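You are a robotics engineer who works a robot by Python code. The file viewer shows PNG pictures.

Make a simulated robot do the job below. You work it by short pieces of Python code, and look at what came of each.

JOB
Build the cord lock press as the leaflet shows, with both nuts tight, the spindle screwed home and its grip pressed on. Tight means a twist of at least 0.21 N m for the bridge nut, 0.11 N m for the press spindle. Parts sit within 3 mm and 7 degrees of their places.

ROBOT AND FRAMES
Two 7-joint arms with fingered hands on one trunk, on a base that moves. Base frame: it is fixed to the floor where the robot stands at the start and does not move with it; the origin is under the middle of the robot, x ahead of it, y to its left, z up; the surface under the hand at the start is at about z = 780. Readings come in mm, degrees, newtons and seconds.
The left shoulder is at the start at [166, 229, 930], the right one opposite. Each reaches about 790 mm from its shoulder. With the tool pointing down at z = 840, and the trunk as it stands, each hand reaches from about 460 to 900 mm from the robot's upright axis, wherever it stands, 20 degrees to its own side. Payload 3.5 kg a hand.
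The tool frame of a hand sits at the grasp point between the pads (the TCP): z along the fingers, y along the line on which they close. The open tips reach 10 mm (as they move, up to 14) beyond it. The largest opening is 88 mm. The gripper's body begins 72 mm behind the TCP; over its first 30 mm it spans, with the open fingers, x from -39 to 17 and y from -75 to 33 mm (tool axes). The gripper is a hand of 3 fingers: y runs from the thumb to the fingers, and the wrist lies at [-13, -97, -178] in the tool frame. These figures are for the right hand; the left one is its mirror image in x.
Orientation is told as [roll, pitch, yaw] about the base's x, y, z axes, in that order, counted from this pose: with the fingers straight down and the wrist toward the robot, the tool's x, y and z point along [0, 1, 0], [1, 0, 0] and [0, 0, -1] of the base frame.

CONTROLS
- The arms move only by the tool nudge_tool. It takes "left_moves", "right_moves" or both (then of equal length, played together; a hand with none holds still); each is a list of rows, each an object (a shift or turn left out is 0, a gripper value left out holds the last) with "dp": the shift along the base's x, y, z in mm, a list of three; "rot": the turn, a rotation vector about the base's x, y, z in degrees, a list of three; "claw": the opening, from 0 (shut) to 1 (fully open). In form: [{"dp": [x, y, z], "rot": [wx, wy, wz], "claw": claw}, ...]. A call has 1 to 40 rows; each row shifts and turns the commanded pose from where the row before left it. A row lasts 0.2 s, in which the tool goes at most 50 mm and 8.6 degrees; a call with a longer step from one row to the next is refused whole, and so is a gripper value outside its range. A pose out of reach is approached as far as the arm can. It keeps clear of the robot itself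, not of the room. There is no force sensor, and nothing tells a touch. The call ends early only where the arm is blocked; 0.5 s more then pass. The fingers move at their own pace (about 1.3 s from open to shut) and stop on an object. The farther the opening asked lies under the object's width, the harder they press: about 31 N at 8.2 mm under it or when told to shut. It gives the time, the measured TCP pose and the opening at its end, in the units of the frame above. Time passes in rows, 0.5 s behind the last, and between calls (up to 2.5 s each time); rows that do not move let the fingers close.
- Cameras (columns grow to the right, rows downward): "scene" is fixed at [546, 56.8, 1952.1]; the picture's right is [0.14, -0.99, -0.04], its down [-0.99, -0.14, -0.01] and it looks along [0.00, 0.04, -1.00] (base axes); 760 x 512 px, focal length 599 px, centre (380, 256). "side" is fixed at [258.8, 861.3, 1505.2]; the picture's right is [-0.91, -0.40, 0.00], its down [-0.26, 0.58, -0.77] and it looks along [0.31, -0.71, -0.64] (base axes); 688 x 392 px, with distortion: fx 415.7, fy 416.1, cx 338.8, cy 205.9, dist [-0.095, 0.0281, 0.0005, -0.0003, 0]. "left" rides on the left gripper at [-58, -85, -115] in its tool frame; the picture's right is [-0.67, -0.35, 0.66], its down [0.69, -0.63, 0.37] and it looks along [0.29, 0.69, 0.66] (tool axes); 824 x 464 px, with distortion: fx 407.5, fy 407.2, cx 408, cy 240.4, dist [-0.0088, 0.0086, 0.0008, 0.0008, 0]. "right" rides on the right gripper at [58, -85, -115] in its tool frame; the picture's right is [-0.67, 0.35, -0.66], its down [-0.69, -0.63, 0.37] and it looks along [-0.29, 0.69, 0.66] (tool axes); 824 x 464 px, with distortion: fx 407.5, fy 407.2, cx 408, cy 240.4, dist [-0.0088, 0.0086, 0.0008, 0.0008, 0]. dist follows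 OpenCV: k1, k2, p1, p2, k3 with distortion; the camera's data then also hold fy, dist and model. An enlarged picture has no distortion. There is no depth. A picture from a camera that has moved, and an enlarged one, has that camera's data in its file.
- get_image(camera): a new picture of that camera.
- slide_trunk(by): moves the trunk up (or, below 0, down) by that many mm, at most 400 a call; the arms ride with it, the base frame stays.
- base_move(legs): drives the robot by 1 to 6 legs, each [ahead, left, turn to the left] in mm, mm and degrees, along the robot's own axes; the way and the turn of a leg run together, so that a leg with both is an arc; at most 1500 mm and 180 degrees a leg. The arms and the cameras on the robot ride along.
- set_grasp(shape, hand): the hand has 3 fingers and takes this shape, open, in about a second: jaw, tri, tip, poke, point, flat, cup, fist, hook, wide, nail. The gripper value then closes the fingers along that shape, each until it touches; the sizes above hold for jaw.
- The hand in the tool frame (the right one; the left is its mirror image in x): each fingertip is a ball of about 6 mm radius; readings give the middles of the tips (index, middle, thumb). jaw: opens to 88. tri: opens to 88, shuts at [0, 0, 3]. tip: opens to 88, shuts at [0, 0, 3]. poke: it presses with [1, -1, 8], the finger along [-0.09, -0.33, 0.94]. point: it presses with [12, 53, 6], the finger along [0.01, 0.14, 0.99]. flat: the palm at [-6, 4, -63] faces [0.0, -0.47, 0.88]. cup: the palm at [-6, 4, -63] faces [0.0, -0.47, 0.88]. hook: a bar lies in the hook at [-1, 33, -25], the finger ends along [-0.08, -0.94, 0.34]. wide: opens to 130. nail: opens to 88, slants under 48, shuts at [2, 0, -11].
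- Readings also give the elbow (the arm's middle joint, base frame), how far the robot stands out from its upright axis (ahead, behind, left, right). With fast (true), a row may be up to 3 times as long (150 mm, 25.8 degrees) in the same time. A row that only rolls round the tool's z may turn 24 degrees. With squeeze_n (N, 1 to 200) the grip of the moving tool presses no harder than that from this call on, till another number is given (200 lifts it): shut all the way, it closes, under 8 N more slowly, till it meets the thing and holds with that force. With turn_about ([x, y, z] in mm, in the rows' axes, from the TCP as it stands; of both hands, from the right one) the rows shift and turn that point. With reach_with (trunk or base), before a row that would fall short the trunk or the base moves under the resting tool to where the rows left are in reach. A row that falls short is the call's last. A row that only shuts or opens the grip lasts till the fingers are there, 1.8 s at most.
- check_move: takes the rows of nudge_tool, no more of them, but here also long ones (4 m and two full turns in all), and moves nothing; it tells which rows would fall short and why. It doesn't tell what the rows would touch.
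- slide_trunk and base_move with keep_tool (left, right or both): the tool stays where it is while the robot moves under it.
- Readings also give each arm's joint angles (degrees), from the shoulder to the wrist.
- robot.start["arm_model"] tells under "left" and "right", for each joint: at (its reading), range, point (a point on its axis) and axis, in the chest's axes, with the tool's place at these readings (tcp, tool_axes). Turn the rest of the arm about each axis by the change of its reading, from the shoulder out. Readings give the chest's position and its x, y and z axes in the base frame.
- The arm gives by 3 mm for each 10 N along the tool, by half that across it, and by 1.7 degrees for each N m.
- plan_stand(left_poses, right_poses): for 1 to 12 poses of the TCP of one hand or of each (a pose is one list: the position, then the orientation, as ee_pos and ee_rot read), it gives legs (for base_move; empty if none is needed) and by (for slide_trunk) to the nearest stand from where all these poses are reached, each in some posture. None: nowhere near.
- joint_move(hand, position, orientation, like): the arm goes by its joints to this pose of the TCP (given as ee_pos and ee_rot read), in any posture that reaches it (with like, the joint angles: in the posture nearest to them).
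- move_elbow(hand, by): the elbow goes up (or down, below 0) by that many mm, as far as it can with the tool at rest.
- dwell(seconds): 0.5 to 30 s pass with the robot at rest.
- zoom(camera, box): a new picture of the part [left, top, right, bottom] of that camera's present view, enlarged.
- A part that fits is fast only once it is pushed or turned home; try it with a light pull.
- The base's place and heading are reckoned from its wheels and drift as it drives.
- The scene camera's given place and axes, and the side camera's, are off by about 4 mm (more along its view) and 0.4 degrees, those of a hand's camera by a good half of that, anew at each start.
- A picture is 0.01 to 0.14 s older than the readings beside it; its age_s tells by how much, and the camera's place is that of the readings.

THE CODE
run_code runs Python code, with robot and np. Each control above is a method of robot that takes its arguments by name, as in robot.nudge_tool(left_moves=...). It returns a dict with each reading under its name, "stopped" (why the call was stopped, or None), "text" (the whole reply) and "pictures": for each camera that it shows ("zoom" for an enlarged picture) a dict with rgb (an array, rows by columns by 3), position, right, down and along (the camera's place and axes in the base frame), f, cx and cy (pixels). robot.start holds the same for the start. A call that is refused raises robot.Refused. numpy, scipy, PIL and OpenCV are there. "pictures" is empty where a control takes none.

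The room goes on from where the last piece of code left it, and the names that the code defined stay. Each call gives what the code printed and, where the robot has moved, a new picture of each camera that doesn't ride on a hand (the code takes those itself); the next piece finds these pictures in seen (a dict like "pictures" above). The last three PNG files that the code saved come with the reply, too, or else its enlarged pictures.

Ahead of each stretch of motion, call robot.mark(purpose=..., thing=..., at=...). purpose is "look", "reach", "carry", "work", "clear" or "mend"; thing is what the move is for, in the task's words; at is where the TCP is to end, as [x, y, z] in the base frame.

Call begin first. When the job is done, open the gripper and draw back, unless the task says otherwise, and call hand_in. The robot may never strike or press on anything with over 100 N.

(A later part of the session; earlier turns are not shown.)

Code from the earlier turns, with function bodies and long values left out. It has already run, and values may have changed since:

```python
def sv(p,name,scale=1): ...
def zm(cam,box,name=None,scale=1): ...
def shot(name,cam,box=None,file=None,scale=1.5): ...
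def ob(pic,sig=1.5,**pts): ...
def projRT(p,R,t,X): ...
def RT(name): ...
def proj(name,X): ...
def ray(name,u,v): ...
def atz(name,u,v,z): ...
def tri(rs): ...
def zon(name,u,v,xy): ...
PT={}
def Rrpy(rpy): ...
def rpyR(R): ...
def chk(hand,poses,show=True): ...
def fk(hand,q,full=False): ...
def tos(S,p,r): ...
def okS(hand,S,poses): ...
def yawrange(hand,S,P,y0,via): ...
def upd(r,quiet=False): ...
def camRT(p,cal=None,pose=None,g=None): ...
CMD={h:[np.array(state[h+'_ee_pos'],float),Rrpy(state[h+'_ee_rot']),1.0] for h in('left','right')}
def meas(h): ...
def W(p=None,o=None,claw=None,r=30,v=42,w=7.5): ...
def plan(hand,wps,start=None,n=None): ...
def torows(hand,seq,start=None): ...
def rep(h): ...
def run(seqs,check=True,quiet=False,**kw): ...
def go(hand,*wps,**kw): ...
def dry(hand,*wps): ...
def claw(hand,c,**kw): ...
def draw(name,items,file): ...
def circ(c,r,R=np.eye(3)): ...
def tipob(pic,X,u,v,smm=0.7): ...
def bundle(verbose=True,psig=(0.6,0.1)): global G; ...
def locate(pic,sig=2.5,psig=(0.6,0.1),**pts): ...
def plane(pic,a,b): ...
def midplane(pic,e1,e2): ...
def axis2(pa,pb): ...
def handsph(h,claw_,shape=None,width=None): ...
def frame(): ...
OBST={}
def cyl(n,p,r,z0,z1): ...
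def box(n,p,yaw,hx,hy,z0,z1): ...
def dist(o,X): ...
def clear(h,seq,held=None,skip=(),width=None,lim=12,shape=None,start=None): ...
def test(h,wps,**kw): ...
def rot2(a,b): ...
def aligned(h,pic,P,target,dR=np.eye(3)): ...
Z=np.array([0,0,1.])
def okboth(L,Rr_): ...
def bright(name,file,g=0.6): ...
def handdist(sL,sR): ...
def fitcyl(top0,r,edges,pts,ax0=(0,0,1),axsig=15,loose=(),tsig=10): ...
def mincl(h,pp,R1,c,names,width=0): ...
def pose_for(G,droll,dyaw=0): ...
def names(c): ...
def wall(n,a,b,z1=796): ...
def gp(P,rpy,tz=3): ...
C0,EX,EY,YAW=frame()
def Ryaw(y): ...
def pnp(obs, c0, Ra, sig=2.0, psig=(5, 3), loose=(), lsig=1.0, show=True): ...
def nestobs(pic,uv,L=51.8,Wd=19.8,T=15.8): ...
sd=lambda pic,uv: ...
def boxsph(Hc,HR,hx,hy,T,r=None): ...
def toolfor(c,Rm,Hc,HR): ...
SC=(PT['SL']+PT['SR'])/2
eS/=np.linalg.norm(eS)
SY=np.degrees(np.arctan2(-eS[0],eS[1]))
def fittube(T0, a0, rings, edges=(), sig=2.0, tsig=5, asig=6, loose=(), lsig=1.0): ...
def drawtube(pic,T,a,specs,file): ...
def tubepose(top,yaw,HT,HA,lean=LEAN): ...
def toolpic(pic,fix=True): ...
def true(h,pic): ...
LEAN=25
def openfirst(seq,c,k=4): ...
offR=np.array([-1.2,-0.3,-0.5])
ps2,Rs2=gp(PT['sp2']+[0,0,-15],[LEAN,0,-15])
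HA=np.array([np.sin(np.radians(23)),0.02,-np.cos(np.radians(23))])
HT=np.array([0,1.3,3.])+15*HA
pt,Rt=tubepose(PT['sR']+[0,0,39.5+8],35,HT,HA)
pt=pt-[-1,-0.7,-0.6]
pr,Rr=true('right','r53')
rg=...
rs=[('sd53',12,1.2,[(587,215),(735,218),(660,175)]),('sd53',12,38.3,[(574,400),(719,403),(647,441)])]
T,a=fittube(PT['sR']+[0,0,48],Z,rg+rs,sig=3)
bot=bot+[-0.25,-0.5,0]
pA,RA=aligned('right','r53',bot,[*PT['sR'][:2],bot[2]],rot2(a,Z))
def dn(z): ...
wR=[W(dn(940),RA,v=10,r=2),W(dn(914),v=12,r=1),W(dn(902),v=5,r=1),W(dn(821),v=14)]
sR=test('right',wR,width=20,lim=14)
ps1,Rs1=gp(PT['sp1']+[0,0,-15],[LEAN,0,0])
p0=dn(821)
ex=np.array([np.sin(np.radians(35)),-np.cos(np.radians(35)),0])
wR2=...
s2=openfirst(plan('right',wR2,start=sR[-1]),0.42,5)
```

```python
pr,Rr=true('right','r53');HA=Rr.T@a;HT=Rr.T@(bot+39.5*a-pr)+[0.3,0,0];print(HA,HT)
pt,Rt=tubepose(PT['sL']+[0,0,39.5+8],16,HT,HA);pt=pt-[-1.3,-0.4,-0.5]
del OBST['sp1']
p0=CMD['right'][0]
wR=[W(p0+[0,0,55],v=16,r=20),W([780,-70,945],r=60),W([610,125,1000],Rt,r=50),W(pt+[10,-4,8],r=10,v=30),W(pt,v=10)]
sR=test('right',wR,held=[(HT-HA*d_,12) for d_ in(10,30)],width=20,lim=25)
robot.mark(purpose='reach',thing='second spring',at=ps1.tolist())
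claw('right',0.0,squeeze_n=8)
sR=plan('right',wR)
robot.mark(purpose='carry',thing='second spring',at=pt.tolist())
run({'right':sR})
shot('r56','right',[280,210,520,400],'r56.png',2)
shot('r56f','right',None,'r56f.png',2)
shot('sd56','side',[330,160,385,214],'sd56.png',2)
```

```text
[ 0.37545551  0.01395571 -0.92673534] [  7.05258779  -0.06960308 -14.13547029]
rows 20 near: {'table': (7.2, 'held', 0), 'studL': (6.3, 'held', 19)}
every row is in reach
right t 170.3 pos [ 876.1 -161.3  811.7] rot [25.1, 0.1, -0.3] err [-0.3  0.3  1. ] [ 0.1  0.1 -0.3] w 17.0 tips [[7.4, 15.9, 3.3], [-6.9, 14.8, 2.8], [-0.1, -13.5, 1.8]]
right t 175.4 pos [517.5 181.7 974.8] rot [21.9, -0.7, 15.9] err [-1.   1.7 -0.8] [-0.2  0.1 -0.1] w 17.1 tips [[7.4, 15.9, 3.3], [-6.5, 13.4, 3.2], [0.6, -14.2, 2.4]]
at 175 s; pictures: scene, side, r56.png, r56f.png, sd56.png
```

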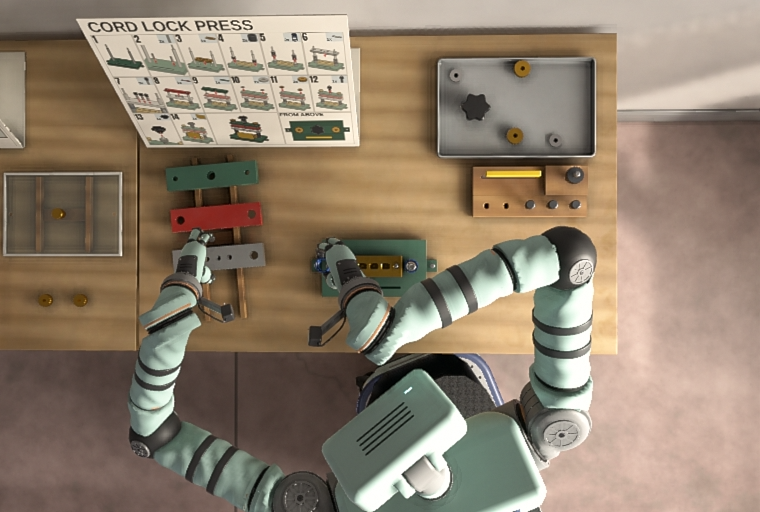

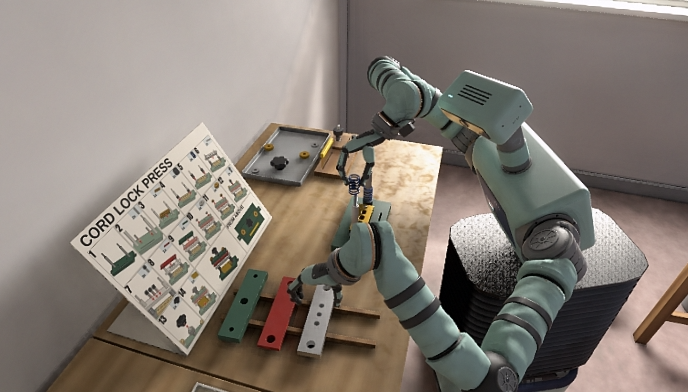

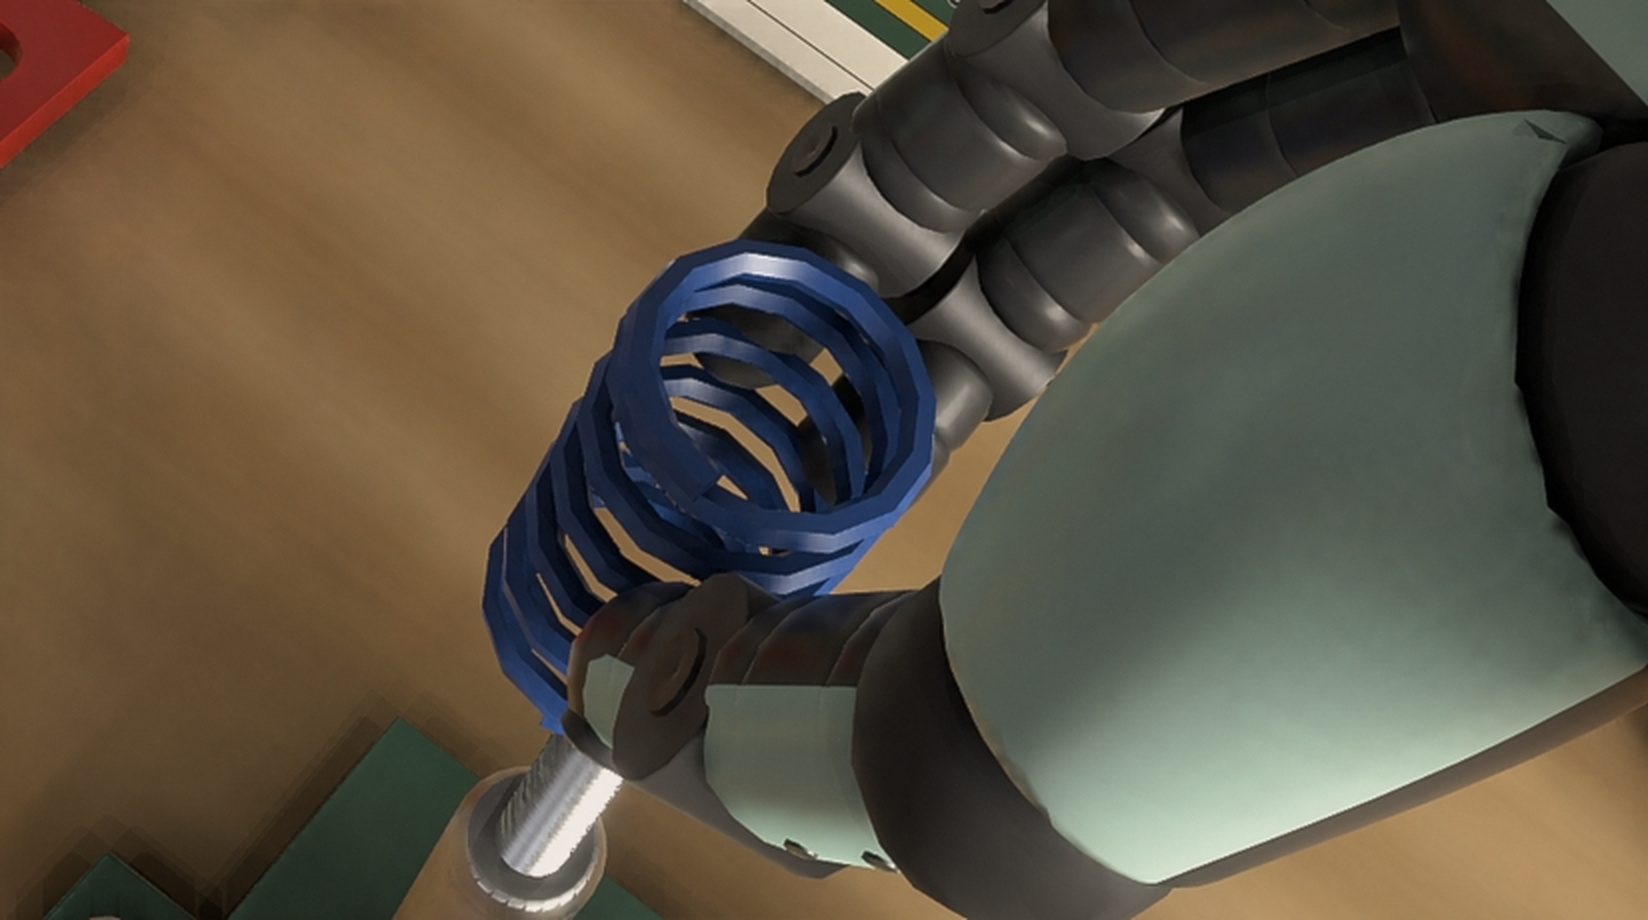

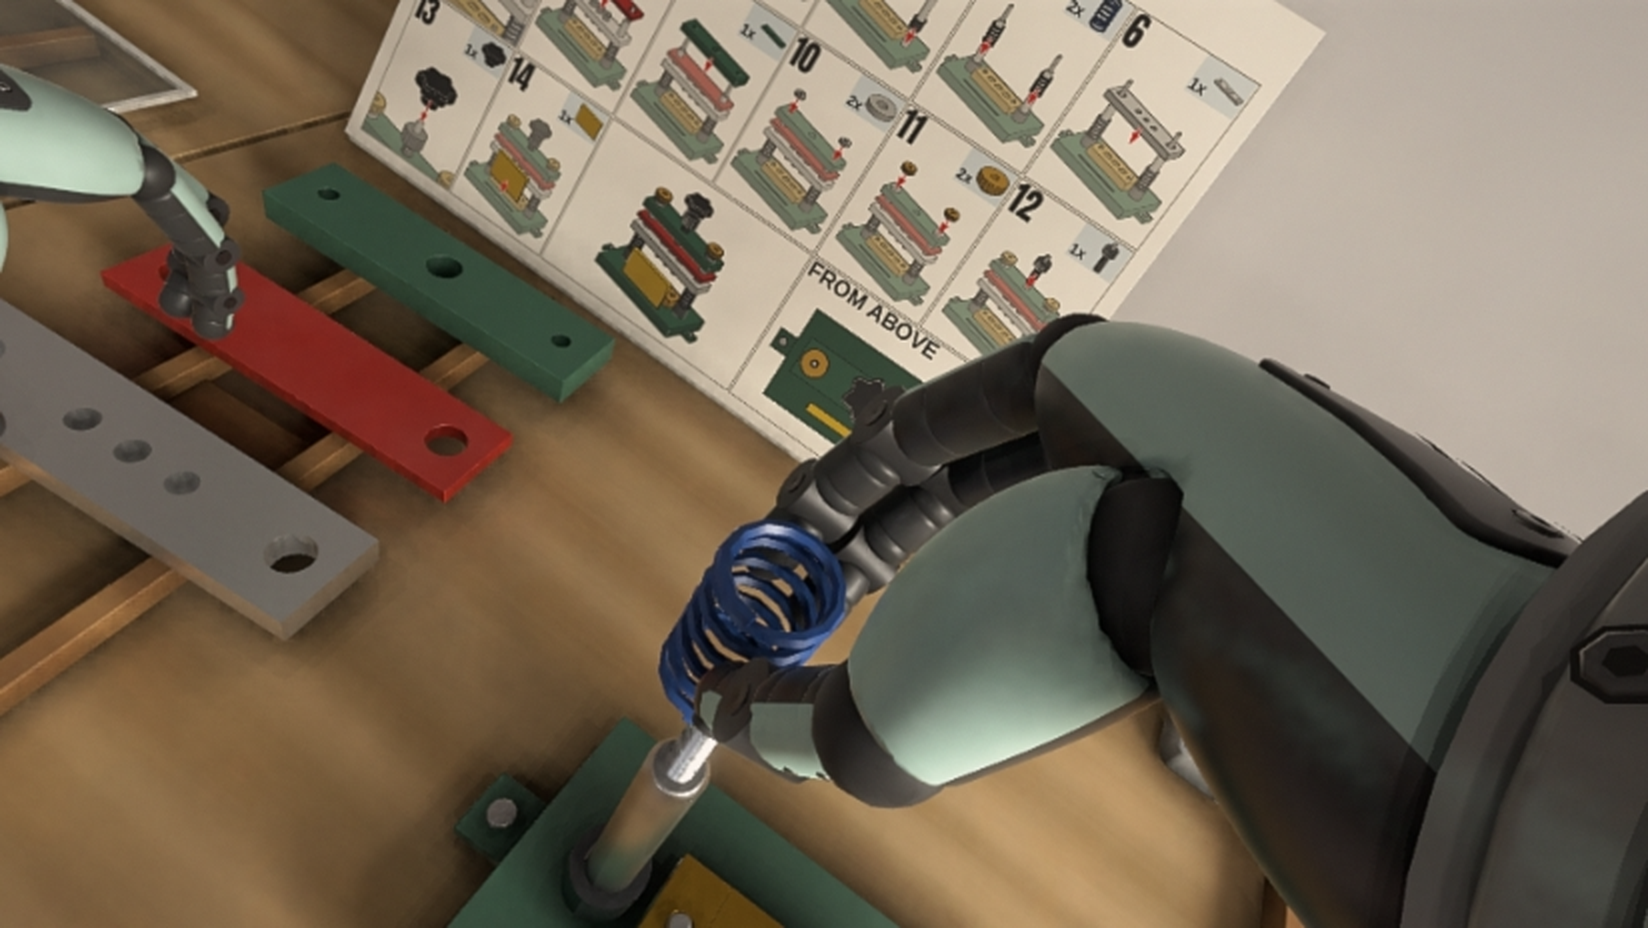

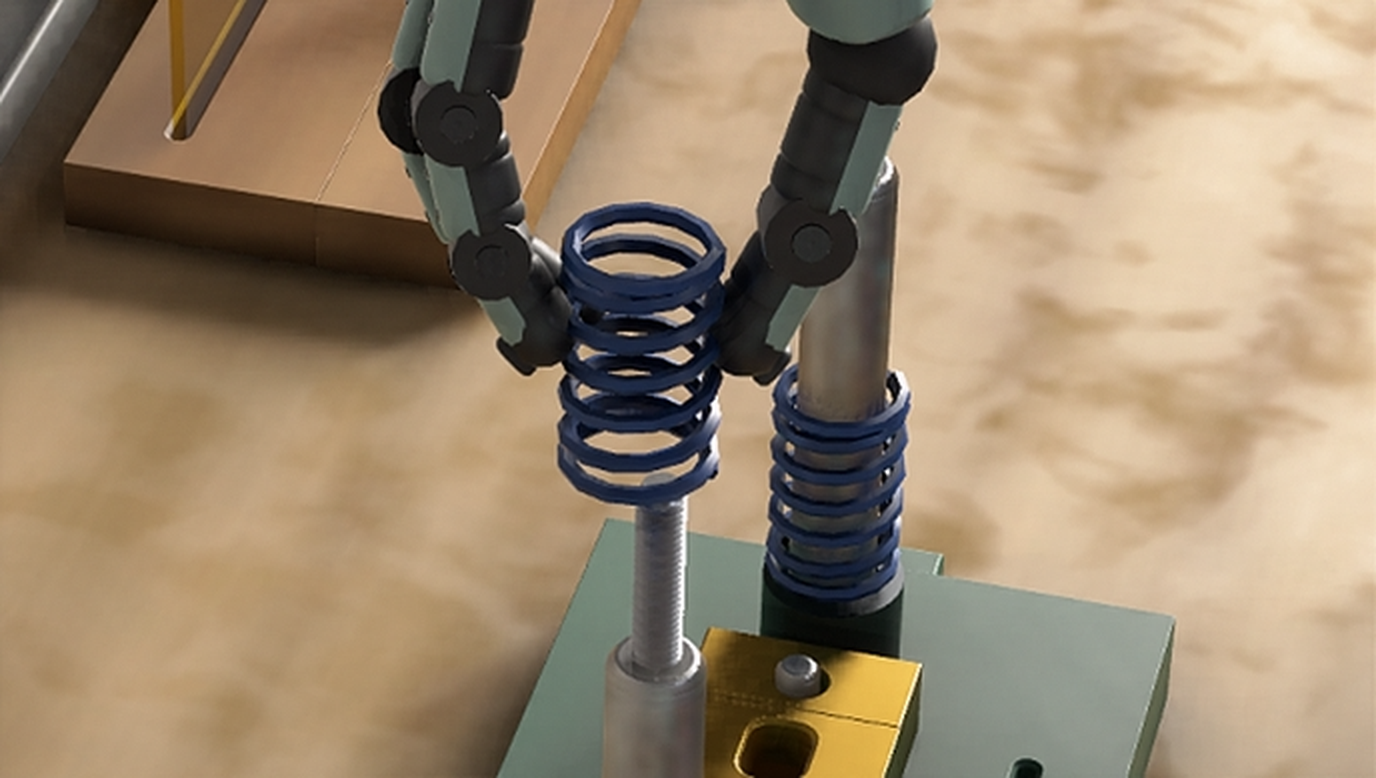

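```python
ob('r56',2.5,bFL=(400,717))
locate('r56f',2.0,(1.2,0.15),SR=(292,553),RR=(447,440),GR=(561,341),GM=(444,266),GL=(328,194))
pr,Rr=true('right','r56');print(pr-CMD['right'][0])
rg=[('r56',12.3,1.2,[(618,330),(672,262),(745,239),(815,254),(880,297),(934,400),(930,475),(893,527)]),('r56',12.3,38.3,[(483,605),(490,547),(500,672)])]
rs=[('sd56',12.3,1.2,[(562,250),(726,256),(640,205)]),('sd56',12.3,38.3,[(557,455),(719,460),(637,503)])]
T,a=fittube(PT['sL']+[0,0,48],Z,rg+rs,sig=3)
bot=T-39.5*a;print('bottom-axis',bot-PT['sL'])
shot('sc56','scene',[312,252,345,280],'sc56.png',1.3)
draw('sc56',[(circ(T-1.2*a,12.3),'red'),(circ(bot,12.3),'yellow'),(circ(PT['sL'],3),'cyan')],'sc56.png')
box('block',[744,-233],7.9,25,33,794,806)
for nm,gone in[('p1',[]),('p2',['p1']),('p3',['p1','p2'])]:
    for yaw in(-45,-30,-15,0,15,30,45,60,75):
        pp,RR=gp(PT[nm]+[0,0,-5],[0,0,yaw])
        m=mincl('right',pp,RR,0.33,[k for k in['p1','p2','p3','guard','spindle','spindlepin','block'] if k!=nm and k not in gone])
        print(nm,yaw,round(m[0],1),m[1:])
```

```text
locate [-0.   -1.97  1.03] res [-0.2 -0.1 -0.2 -0.2 -0.1  0.1 -0.1 -0.5  0.2  0.4  0.6  0.1]
[-1.04650463 -0.2405803   0.22775503]
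top [518.61 184.84 990.2 ] tilt xy [ 0.5 -2.3] sd [0.26 0.12 0.26] [0.5 0.4] res [ 1.3 -0.3  0.8  0.6  0.3 -1.   0.2  1.9 -0.5 -0.4  1.8  0.7 -1.5  0.9  0.6 -0.7 -0.7] off []
bottom-axis [1.61781024 5.77780222 7.38635736]
p1 -45 2.3 ('p2', 'middle')
p1 -30 8.4 ('p2', 'middle')
p1 -15 10.7 ('guard', 'index')
p1 0 8.1 ('guard', 'middle')
p1 15 2.7 ('guard', 'middle')
p1 30 1.4 ('guard', 'middle')
p1 45 2.6 ('guard', 'middle')
p1 60 6.4 ('guard', 'middle')
p1 75 6.7 ('p2', 'thumb')
p2 -45 2.3 ('p3', 'middle')
p2 -30 8.0 ('spindle', 'index')
p2 -15 2.3 ('spindle', 'middle')
p2 0 0.9 ('spindle', 'middle')
p2 15 5.6 ('spindle', 'middle')
p2 30 7.1 ('block', 'middle')
p2 45 9.2 ('block', 'middle')
p2 60 7.8 ('guard', 'middle')
p2 75 6.5 ('p3', 'thumb')
p3 -45 10.2 ('block', 'index')
p3 -30 8.4 ('block', 'index')
p3 -15 2.2 ('spindle', 'index')
p3 0 -1.9 ('spindle', 'index')
p3 15 -1.2 ('spindle', 'index')
p3 30 -7.3 ('spindle', 'middle')
p3 45 -7.3 ('spindle', 'middle')
p3 60 -0.8 ('spindle', 'middle')
p3 75 9.0 ('spindle', 'middle')
at 175 s; pictures: sc56.png
```

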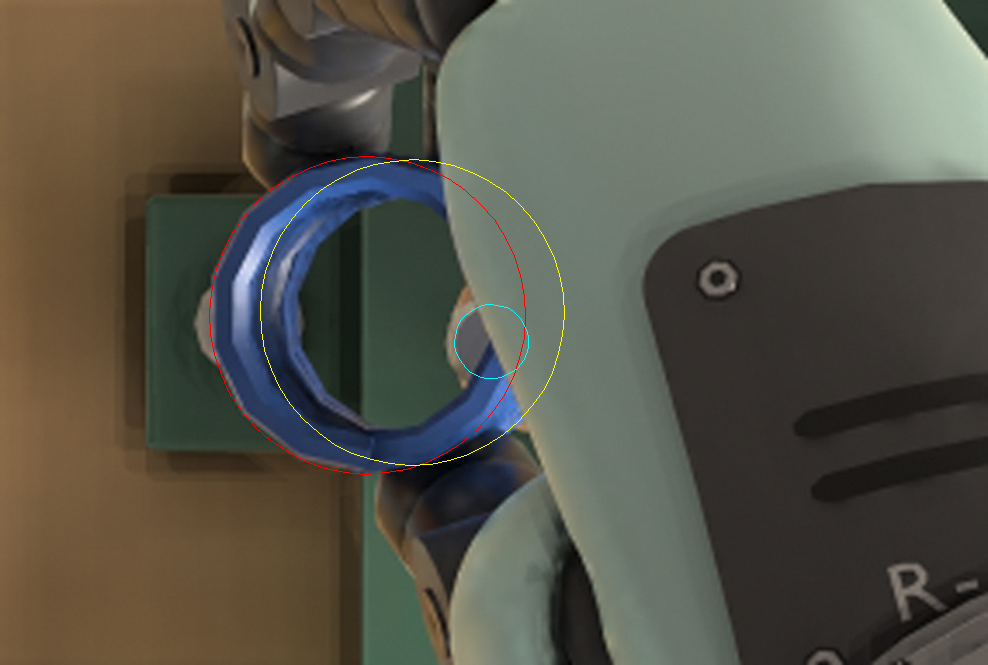

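```python
pA,RA=aligned('right','r56',bot,[*PT['sL'][:2],bot[2]],rot2(a,Z))
def dn(z): return pA+[0,0,z-bot[2]]
wR=[W(dn(947),RA,v=4,r=2),W(dn(914),v=12,r=1),W(dn(902),v=5,r=1),W(dn(821),v=14)]
sR=test('right',wR,width=20,lim=14)
robot.mark(purpose='carry',thing='second spring',at=dn(821).tolist())
run({'right':sR})
shot('r57','right',None,'r57.png',1.2)
shot('l57','left',None,'l57.png',2)
print([ (k,proj('l57',PT[k]).round(0)) for k in('SR','SL','RR','GR','GM')])
```

```text
rows 14 near: {'studL': (4.6, 'index', 9), 'colL': (0.6, 'index', 13)}
every row is in reach
right t 178.6 pos [517.2 175.7 846.9] rot [19.7, -0.7, 15.9] err [0.5 0.5 0.8] [ 0.  -0.  -0.1] w 17.0 tips [[7.4, 15.9, 3.3], [-7.5, 13.0, 3.3], [-0.2, -13.2, 2.7]]
[('SR', array([[1244.,  462.]])), ('SL', array([[788., 848.]])), ('RR', array([[1043.,  292.]])), ('GR', array([[904., 170.]])), ('GM', array([[769., 324.]]))]
at 179 s; pictures: scene, side, r57.png, l57.png
```

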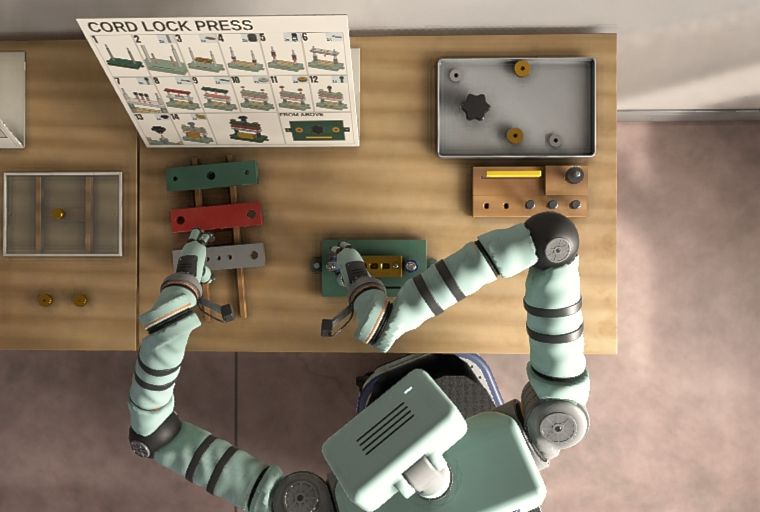

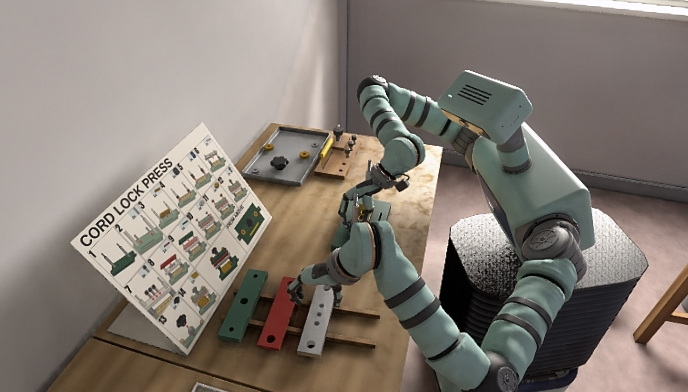

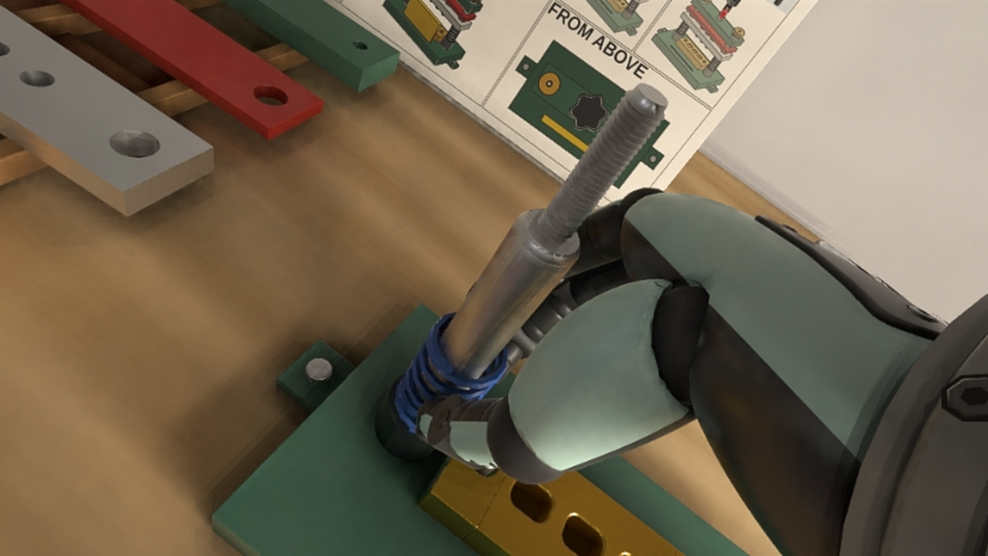

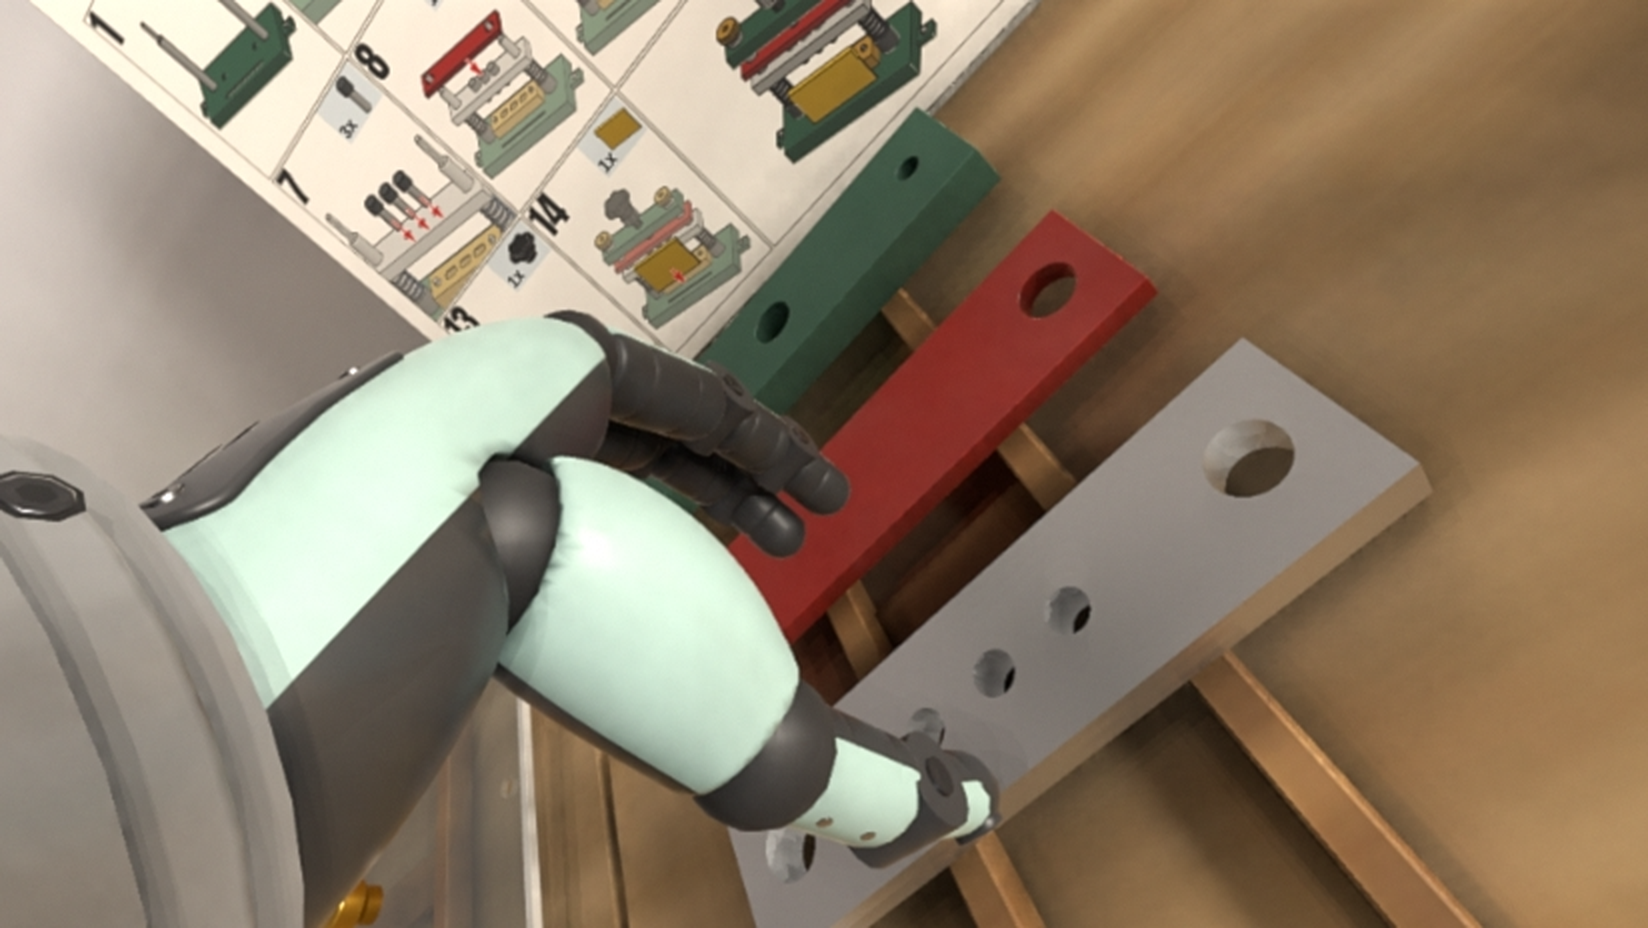

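```python
locate('l57',2.0,(1.2,0.15),SR=(1249,458),RR=(1048,289),GR=(908,167),GM=(772,321),SL=(791,851))
pl,Rl=true('left','l57');offL=pl-CMD['left'][0];print(offL,rpyR(Rl),SY)
gS=SC+[0,0,-5.5]-0.5*eS
cyl('spL',PT['sL'],13.2,799,858.5)
pp1,Rp1=gp(PT['p1']+[0,0,-5],[0,0,-10])
p0=CMD['right'][0];ex=np.array([np.sin(np.radians(16)),-np.cos(np.radians(16)),0])
wR2=[W(p0+[0,0,1.5]+1*ex,claw=0.42,v=1.0,r=0),W(p0+30*ex+[0,0,24],v=16,r=15),W([595,122,935],[16,0,14],r=45),W([660,-70,925],[4,0,0],claw=0.33,r=50),W(pp1-offR+[0,0,60],Rp1,r=20,v=32),W(pp1-offR+[0,0,28],v=14)]
s2=openfirst(plan('right',wR2),0.42,5);clear('right',s2,lim=16)
sL=plan('left',[W(gS-offL,claw=0.66,v=6)],n=len(s2));clear('left',sL)
robot.mark(purpose='reach',thing='silver plate (left hand), first punch (right hand)',at=gS.tolist())
run({'left':sL,'right':s2})
shot('l58','left',None,'l58.png',2)
shot('r58','right',[280,210,520,400],'r58.png',2)
shot('sd58','side',[335,175,400,250],'sd58.png',1.5)
```

```text
locate [ 2.76 -0.82 -0.19] res [ 0.7  0.7 -0.2  0.3 -0.8  0.1 -0.3  0.5  0.  -1.3]
[ 1.88088626 -0.01848062 -1.45099524] [ 0.11877664 -0.15006816 12.89136243] 12.807576309329026
rows 18 near: {'colL': (9.1, 'index', 1), 'studL': (14.3, 'palm', 0), 'spL': (3.9, 'index', 1)}
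rows 18 near: {'silver': (5.7, 'index', 17)}
left t 184.1 pos [497.6 412.  801.1] rot [0.1, -0.1, 13.0] err [ 1.1  0.6 -0.1] [ 0.1 -0.1  0.2] w 58.4 tips [[-4.8, 34.9, 3.2], [8.2, 35.7, 2.5], [-0.3, -36.0, 2.9]]
right t 184.1 pos [ 682.7 -162.   850.9] rot [-0.1, -0.2, -10.2] err [-0.1  0.9  1.3] [-0.1 -0.2 -0.2] w 29.1 tips [[7.1, 20.9, 3.5], [-8.0, 19.8, 2.4], [0.1, -21.2, 2.3]]
at 184 s; pictures: scene, side, l58.png, r58.png, sd58.png
```

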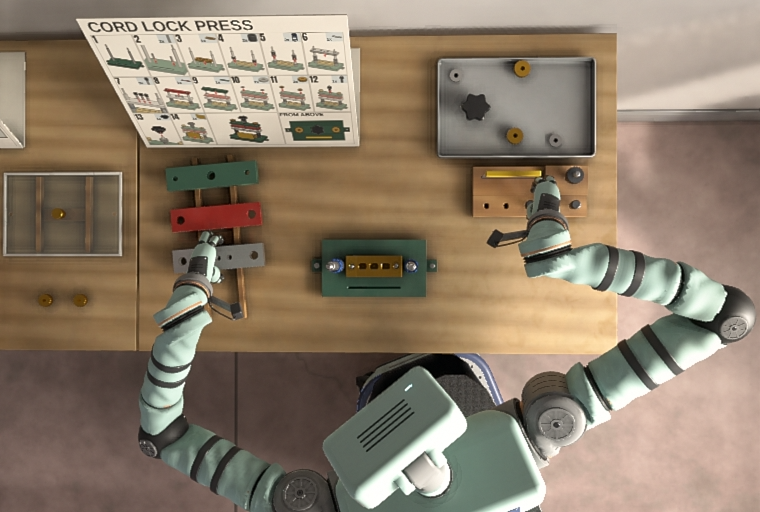

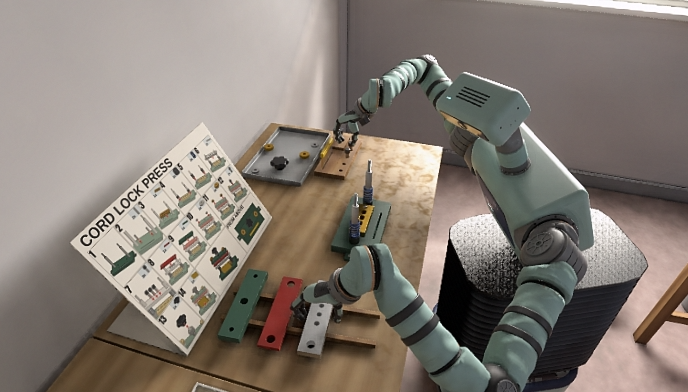

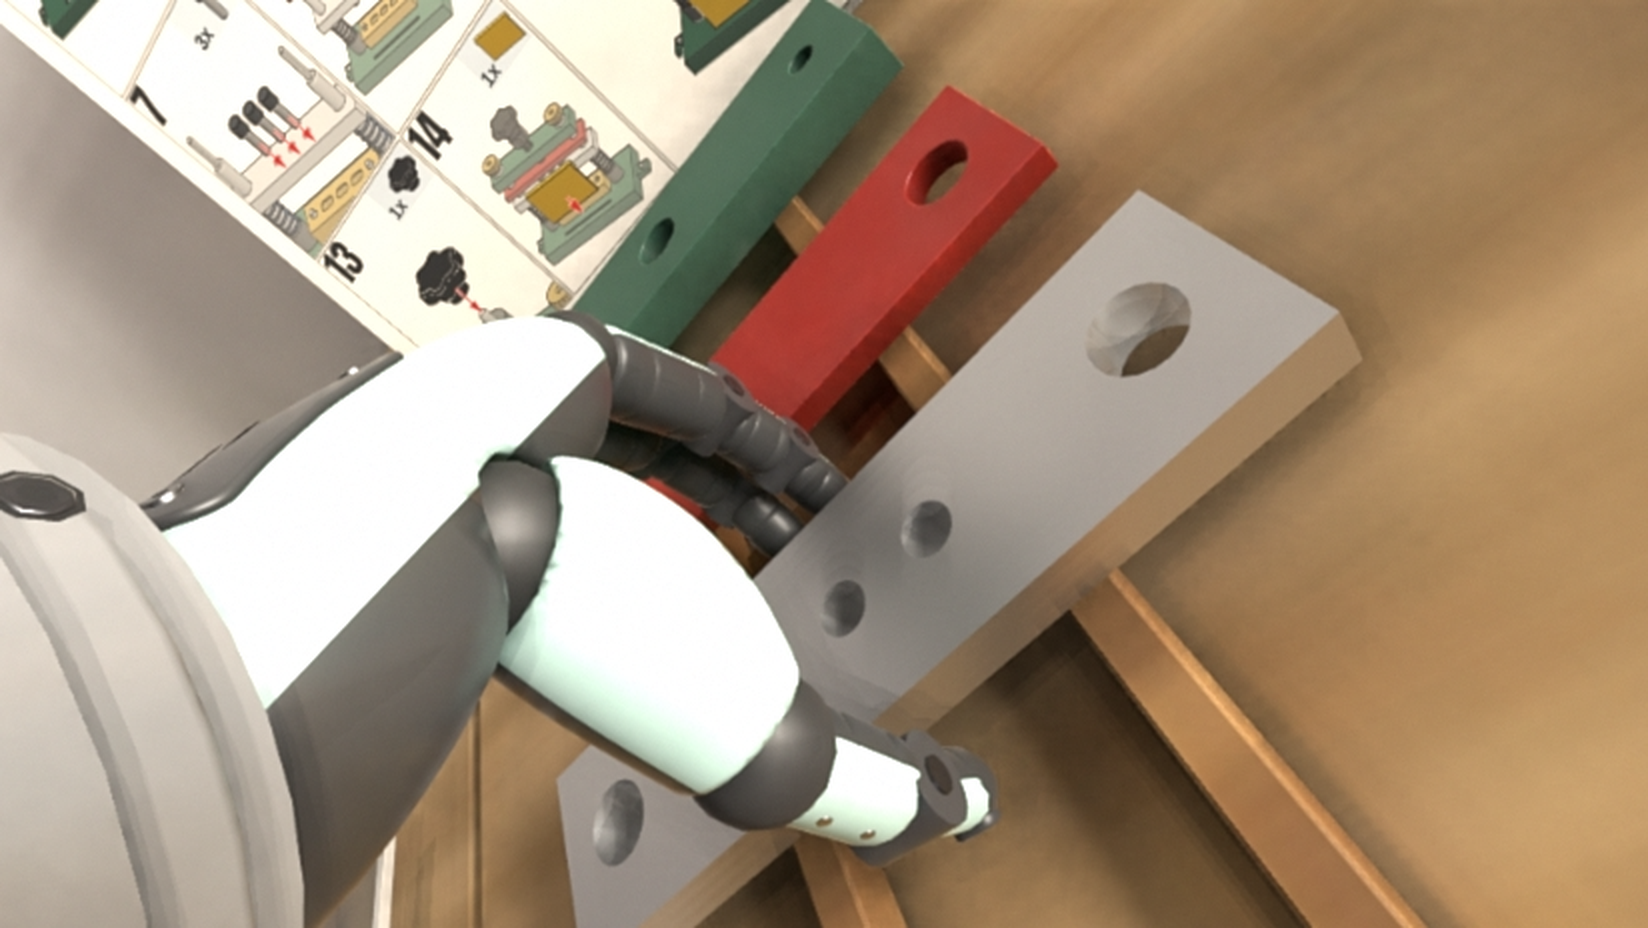

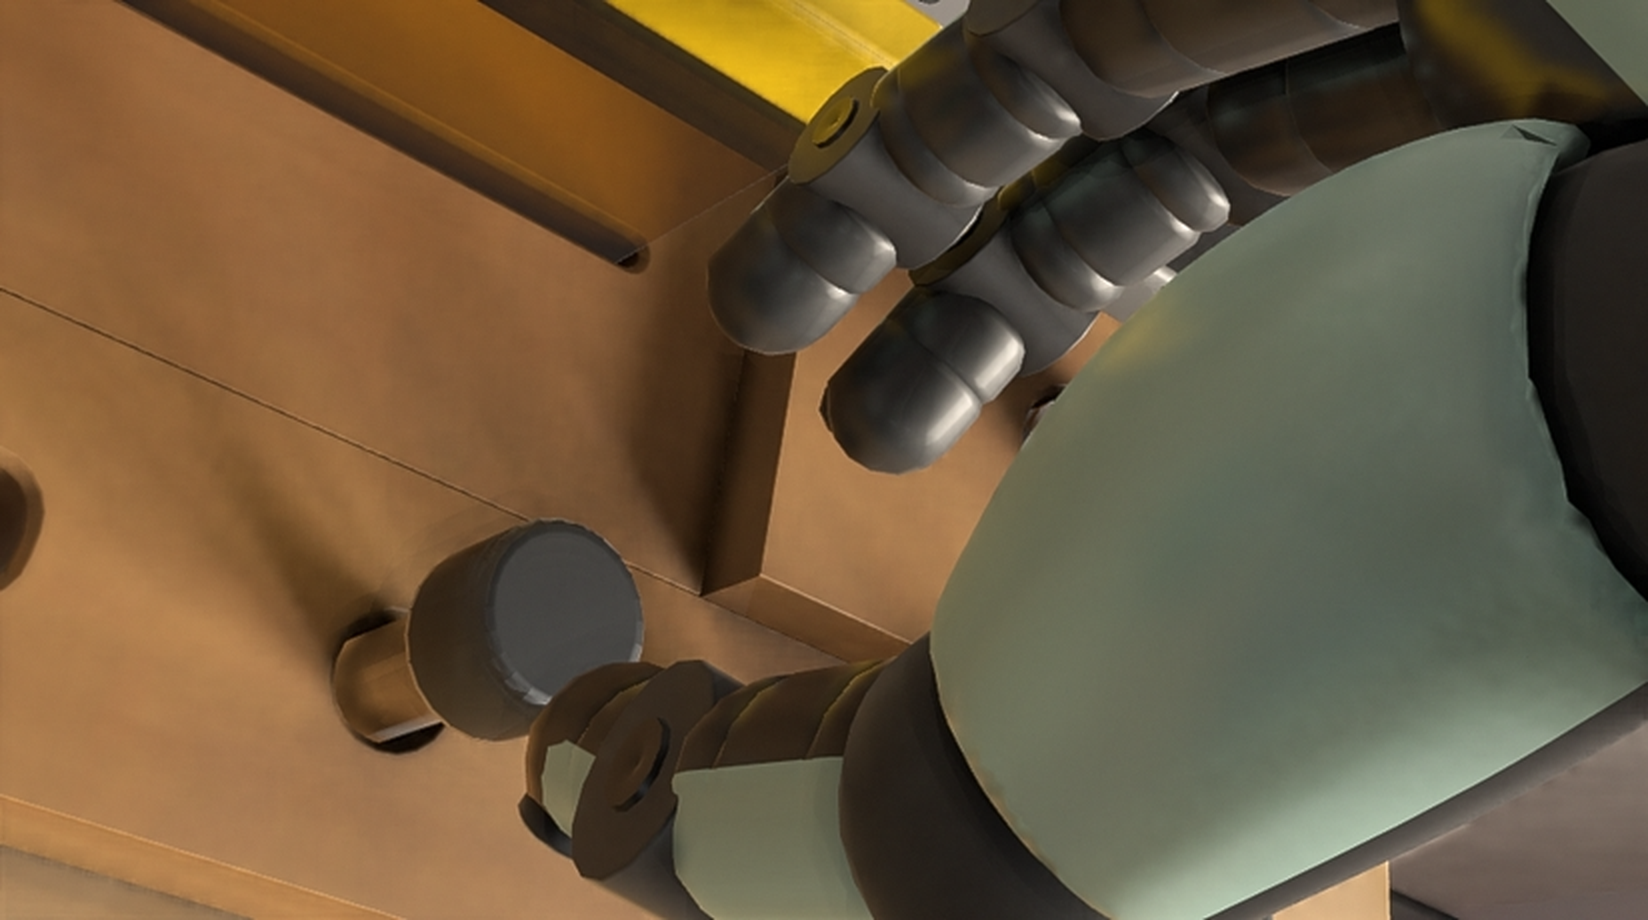

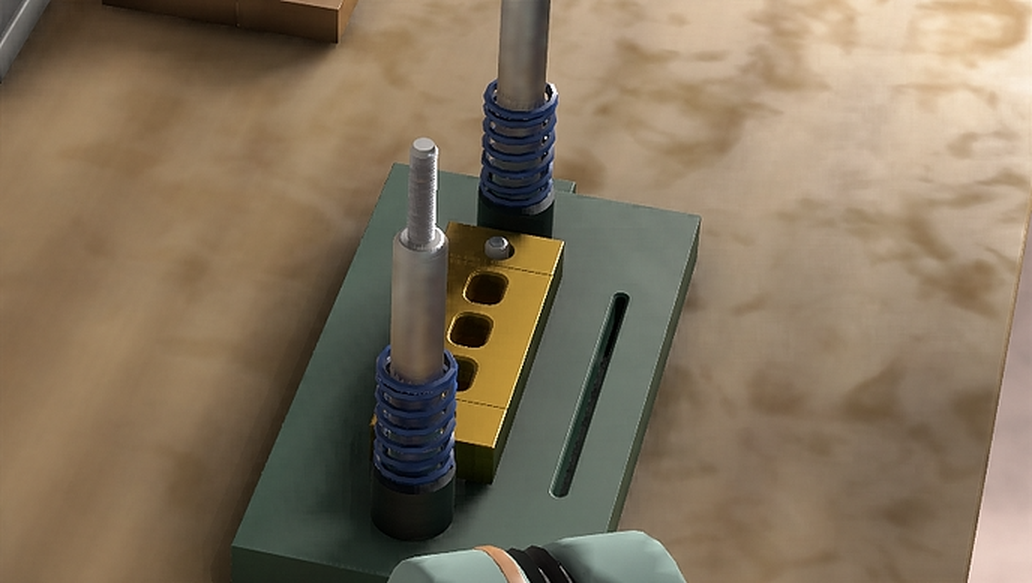

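```python
locate('l58',2.0,(1.2,0.15),SR=(1139,329),SL=(619,822),RR=(937,172),GR=(801,59),GM=(657,239))
pl,Rl=true('left','l58');print(pl-CMD['left'][0],'plate centre in tool',Rl.T@(SC-pl))
nS=np.array([eS[1],-eS[0],0])
for u in[(1138,189),(1339,310),(557,782),(927,528),(843,608),(1087,340),(1191,318)]:
    q=atz('l58',*u,SC[2])-SC;print(round(q@nS,1),round(q@eS,1))
print(zon('l58',1362,357,atz('l58',1339,310,SC[2])))
print('spring tops',zon('sd58',417,372,PT['sL']),zon('sd58',521,100,PT['sR']))
```

```text
locate [ 0.61 -0.69 -1.02] res [ 0.   0.1  0.1 -0.   0.  -0.1 -0.2 -0.6 -0.1  0.4]
[ 1.69885204 -0.1196193  -1.12904123] plate centre in tool [ 0.56514505  0.21343312 -5.17674333]
22.6 -87.7
-21.3 -87.9
21.5 88.4
0.4 -22.1
0.3 0.0
6.0 -63.6
-5.4 -76.0
(np.float64(791.5140899239752), np.float64(0.009167902072236146))
spring tops (np.float64(857.1550002385898), np.float64(0.09250376609786817)) (np.float64(858.4342792109088), np.float64(0.2572904155214302))
at 184 s; pictures: none, as the robot has not moved
```

```python
Hc=np.array([0.5,0.5,-4.3]);HR=Rrpy([0,0,1.0]).T@Ryaw(0)
pt,Rt=toolfor([*C0[:2],943.2+8+14],Ryaw(YAW),Hc,HR);pt=pt-[1.3,-0.3,-1.0];print(pt,rpyR(Rt))
del OBST['silver']
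p0=CMD['left'][0]
wL=[W(p0+[0,0,25],v=8,r=12),W([505,365,935],r=60,v=30),W([515,290,978],r=40,v=30),W(pt+[-2,18,12],Rt,r=14,v=28),W(pt,v=9)]
sL=test('left',wL,held=boxsph(Hc,HR,22,88,14),width=40,lim=25)
robot.mark(purpose='reach',thing='silver plate',at=gS.tolist())
claw('left',0.0,squeeze_n=31)
robot.mark(purpose='carry',thing='silver plate',at=pt.tolist())
run({'left':plan('left',wL)})
shot('l59','left',None,'l59.png',2)
shot('sc59','scene',[305,230,435,300],'sc59.png',2)
shot('sd59','side',[325,140,405,215],'sd59.png',2)
```

```text
[524.64329067 111.08972397 961.9       ] [0.         0.         8.99191551]
rows 20 near: {'table': (13.3, 'held', 0), 'red': (13.1, 'middle', 0), 'studL': (9.4, 'held', 19), 'studR': (9.6, 'held', 19)}
every row is in reach
left t 185.8 pos [497.5 412.2 801. ] rot [0.1, -0.1, 13.0] err [ 1.   0.8 -0.2] [ 0.1 -0.1  0.2] w 32.3 tips [[-5.8, 25.0, 2.1], [8.5, 25.0, 3.1], [0.6, -25.0, 3.5]]
left t 190.7 pos [524.6 111.2 962.3] rot [-0.2, -0.1, 9.0] err [-0.   0.1  0.4] [-0.2 -0.1  0. ] w 31.4 tips [[-5.8, 23.4, 3.6], [9.0, 23.9, 3.1], [-3.1, -25.2, 2.6]]
at 191 s; pictures: scene, side, l59.png, sc59.png, sd59.png
```

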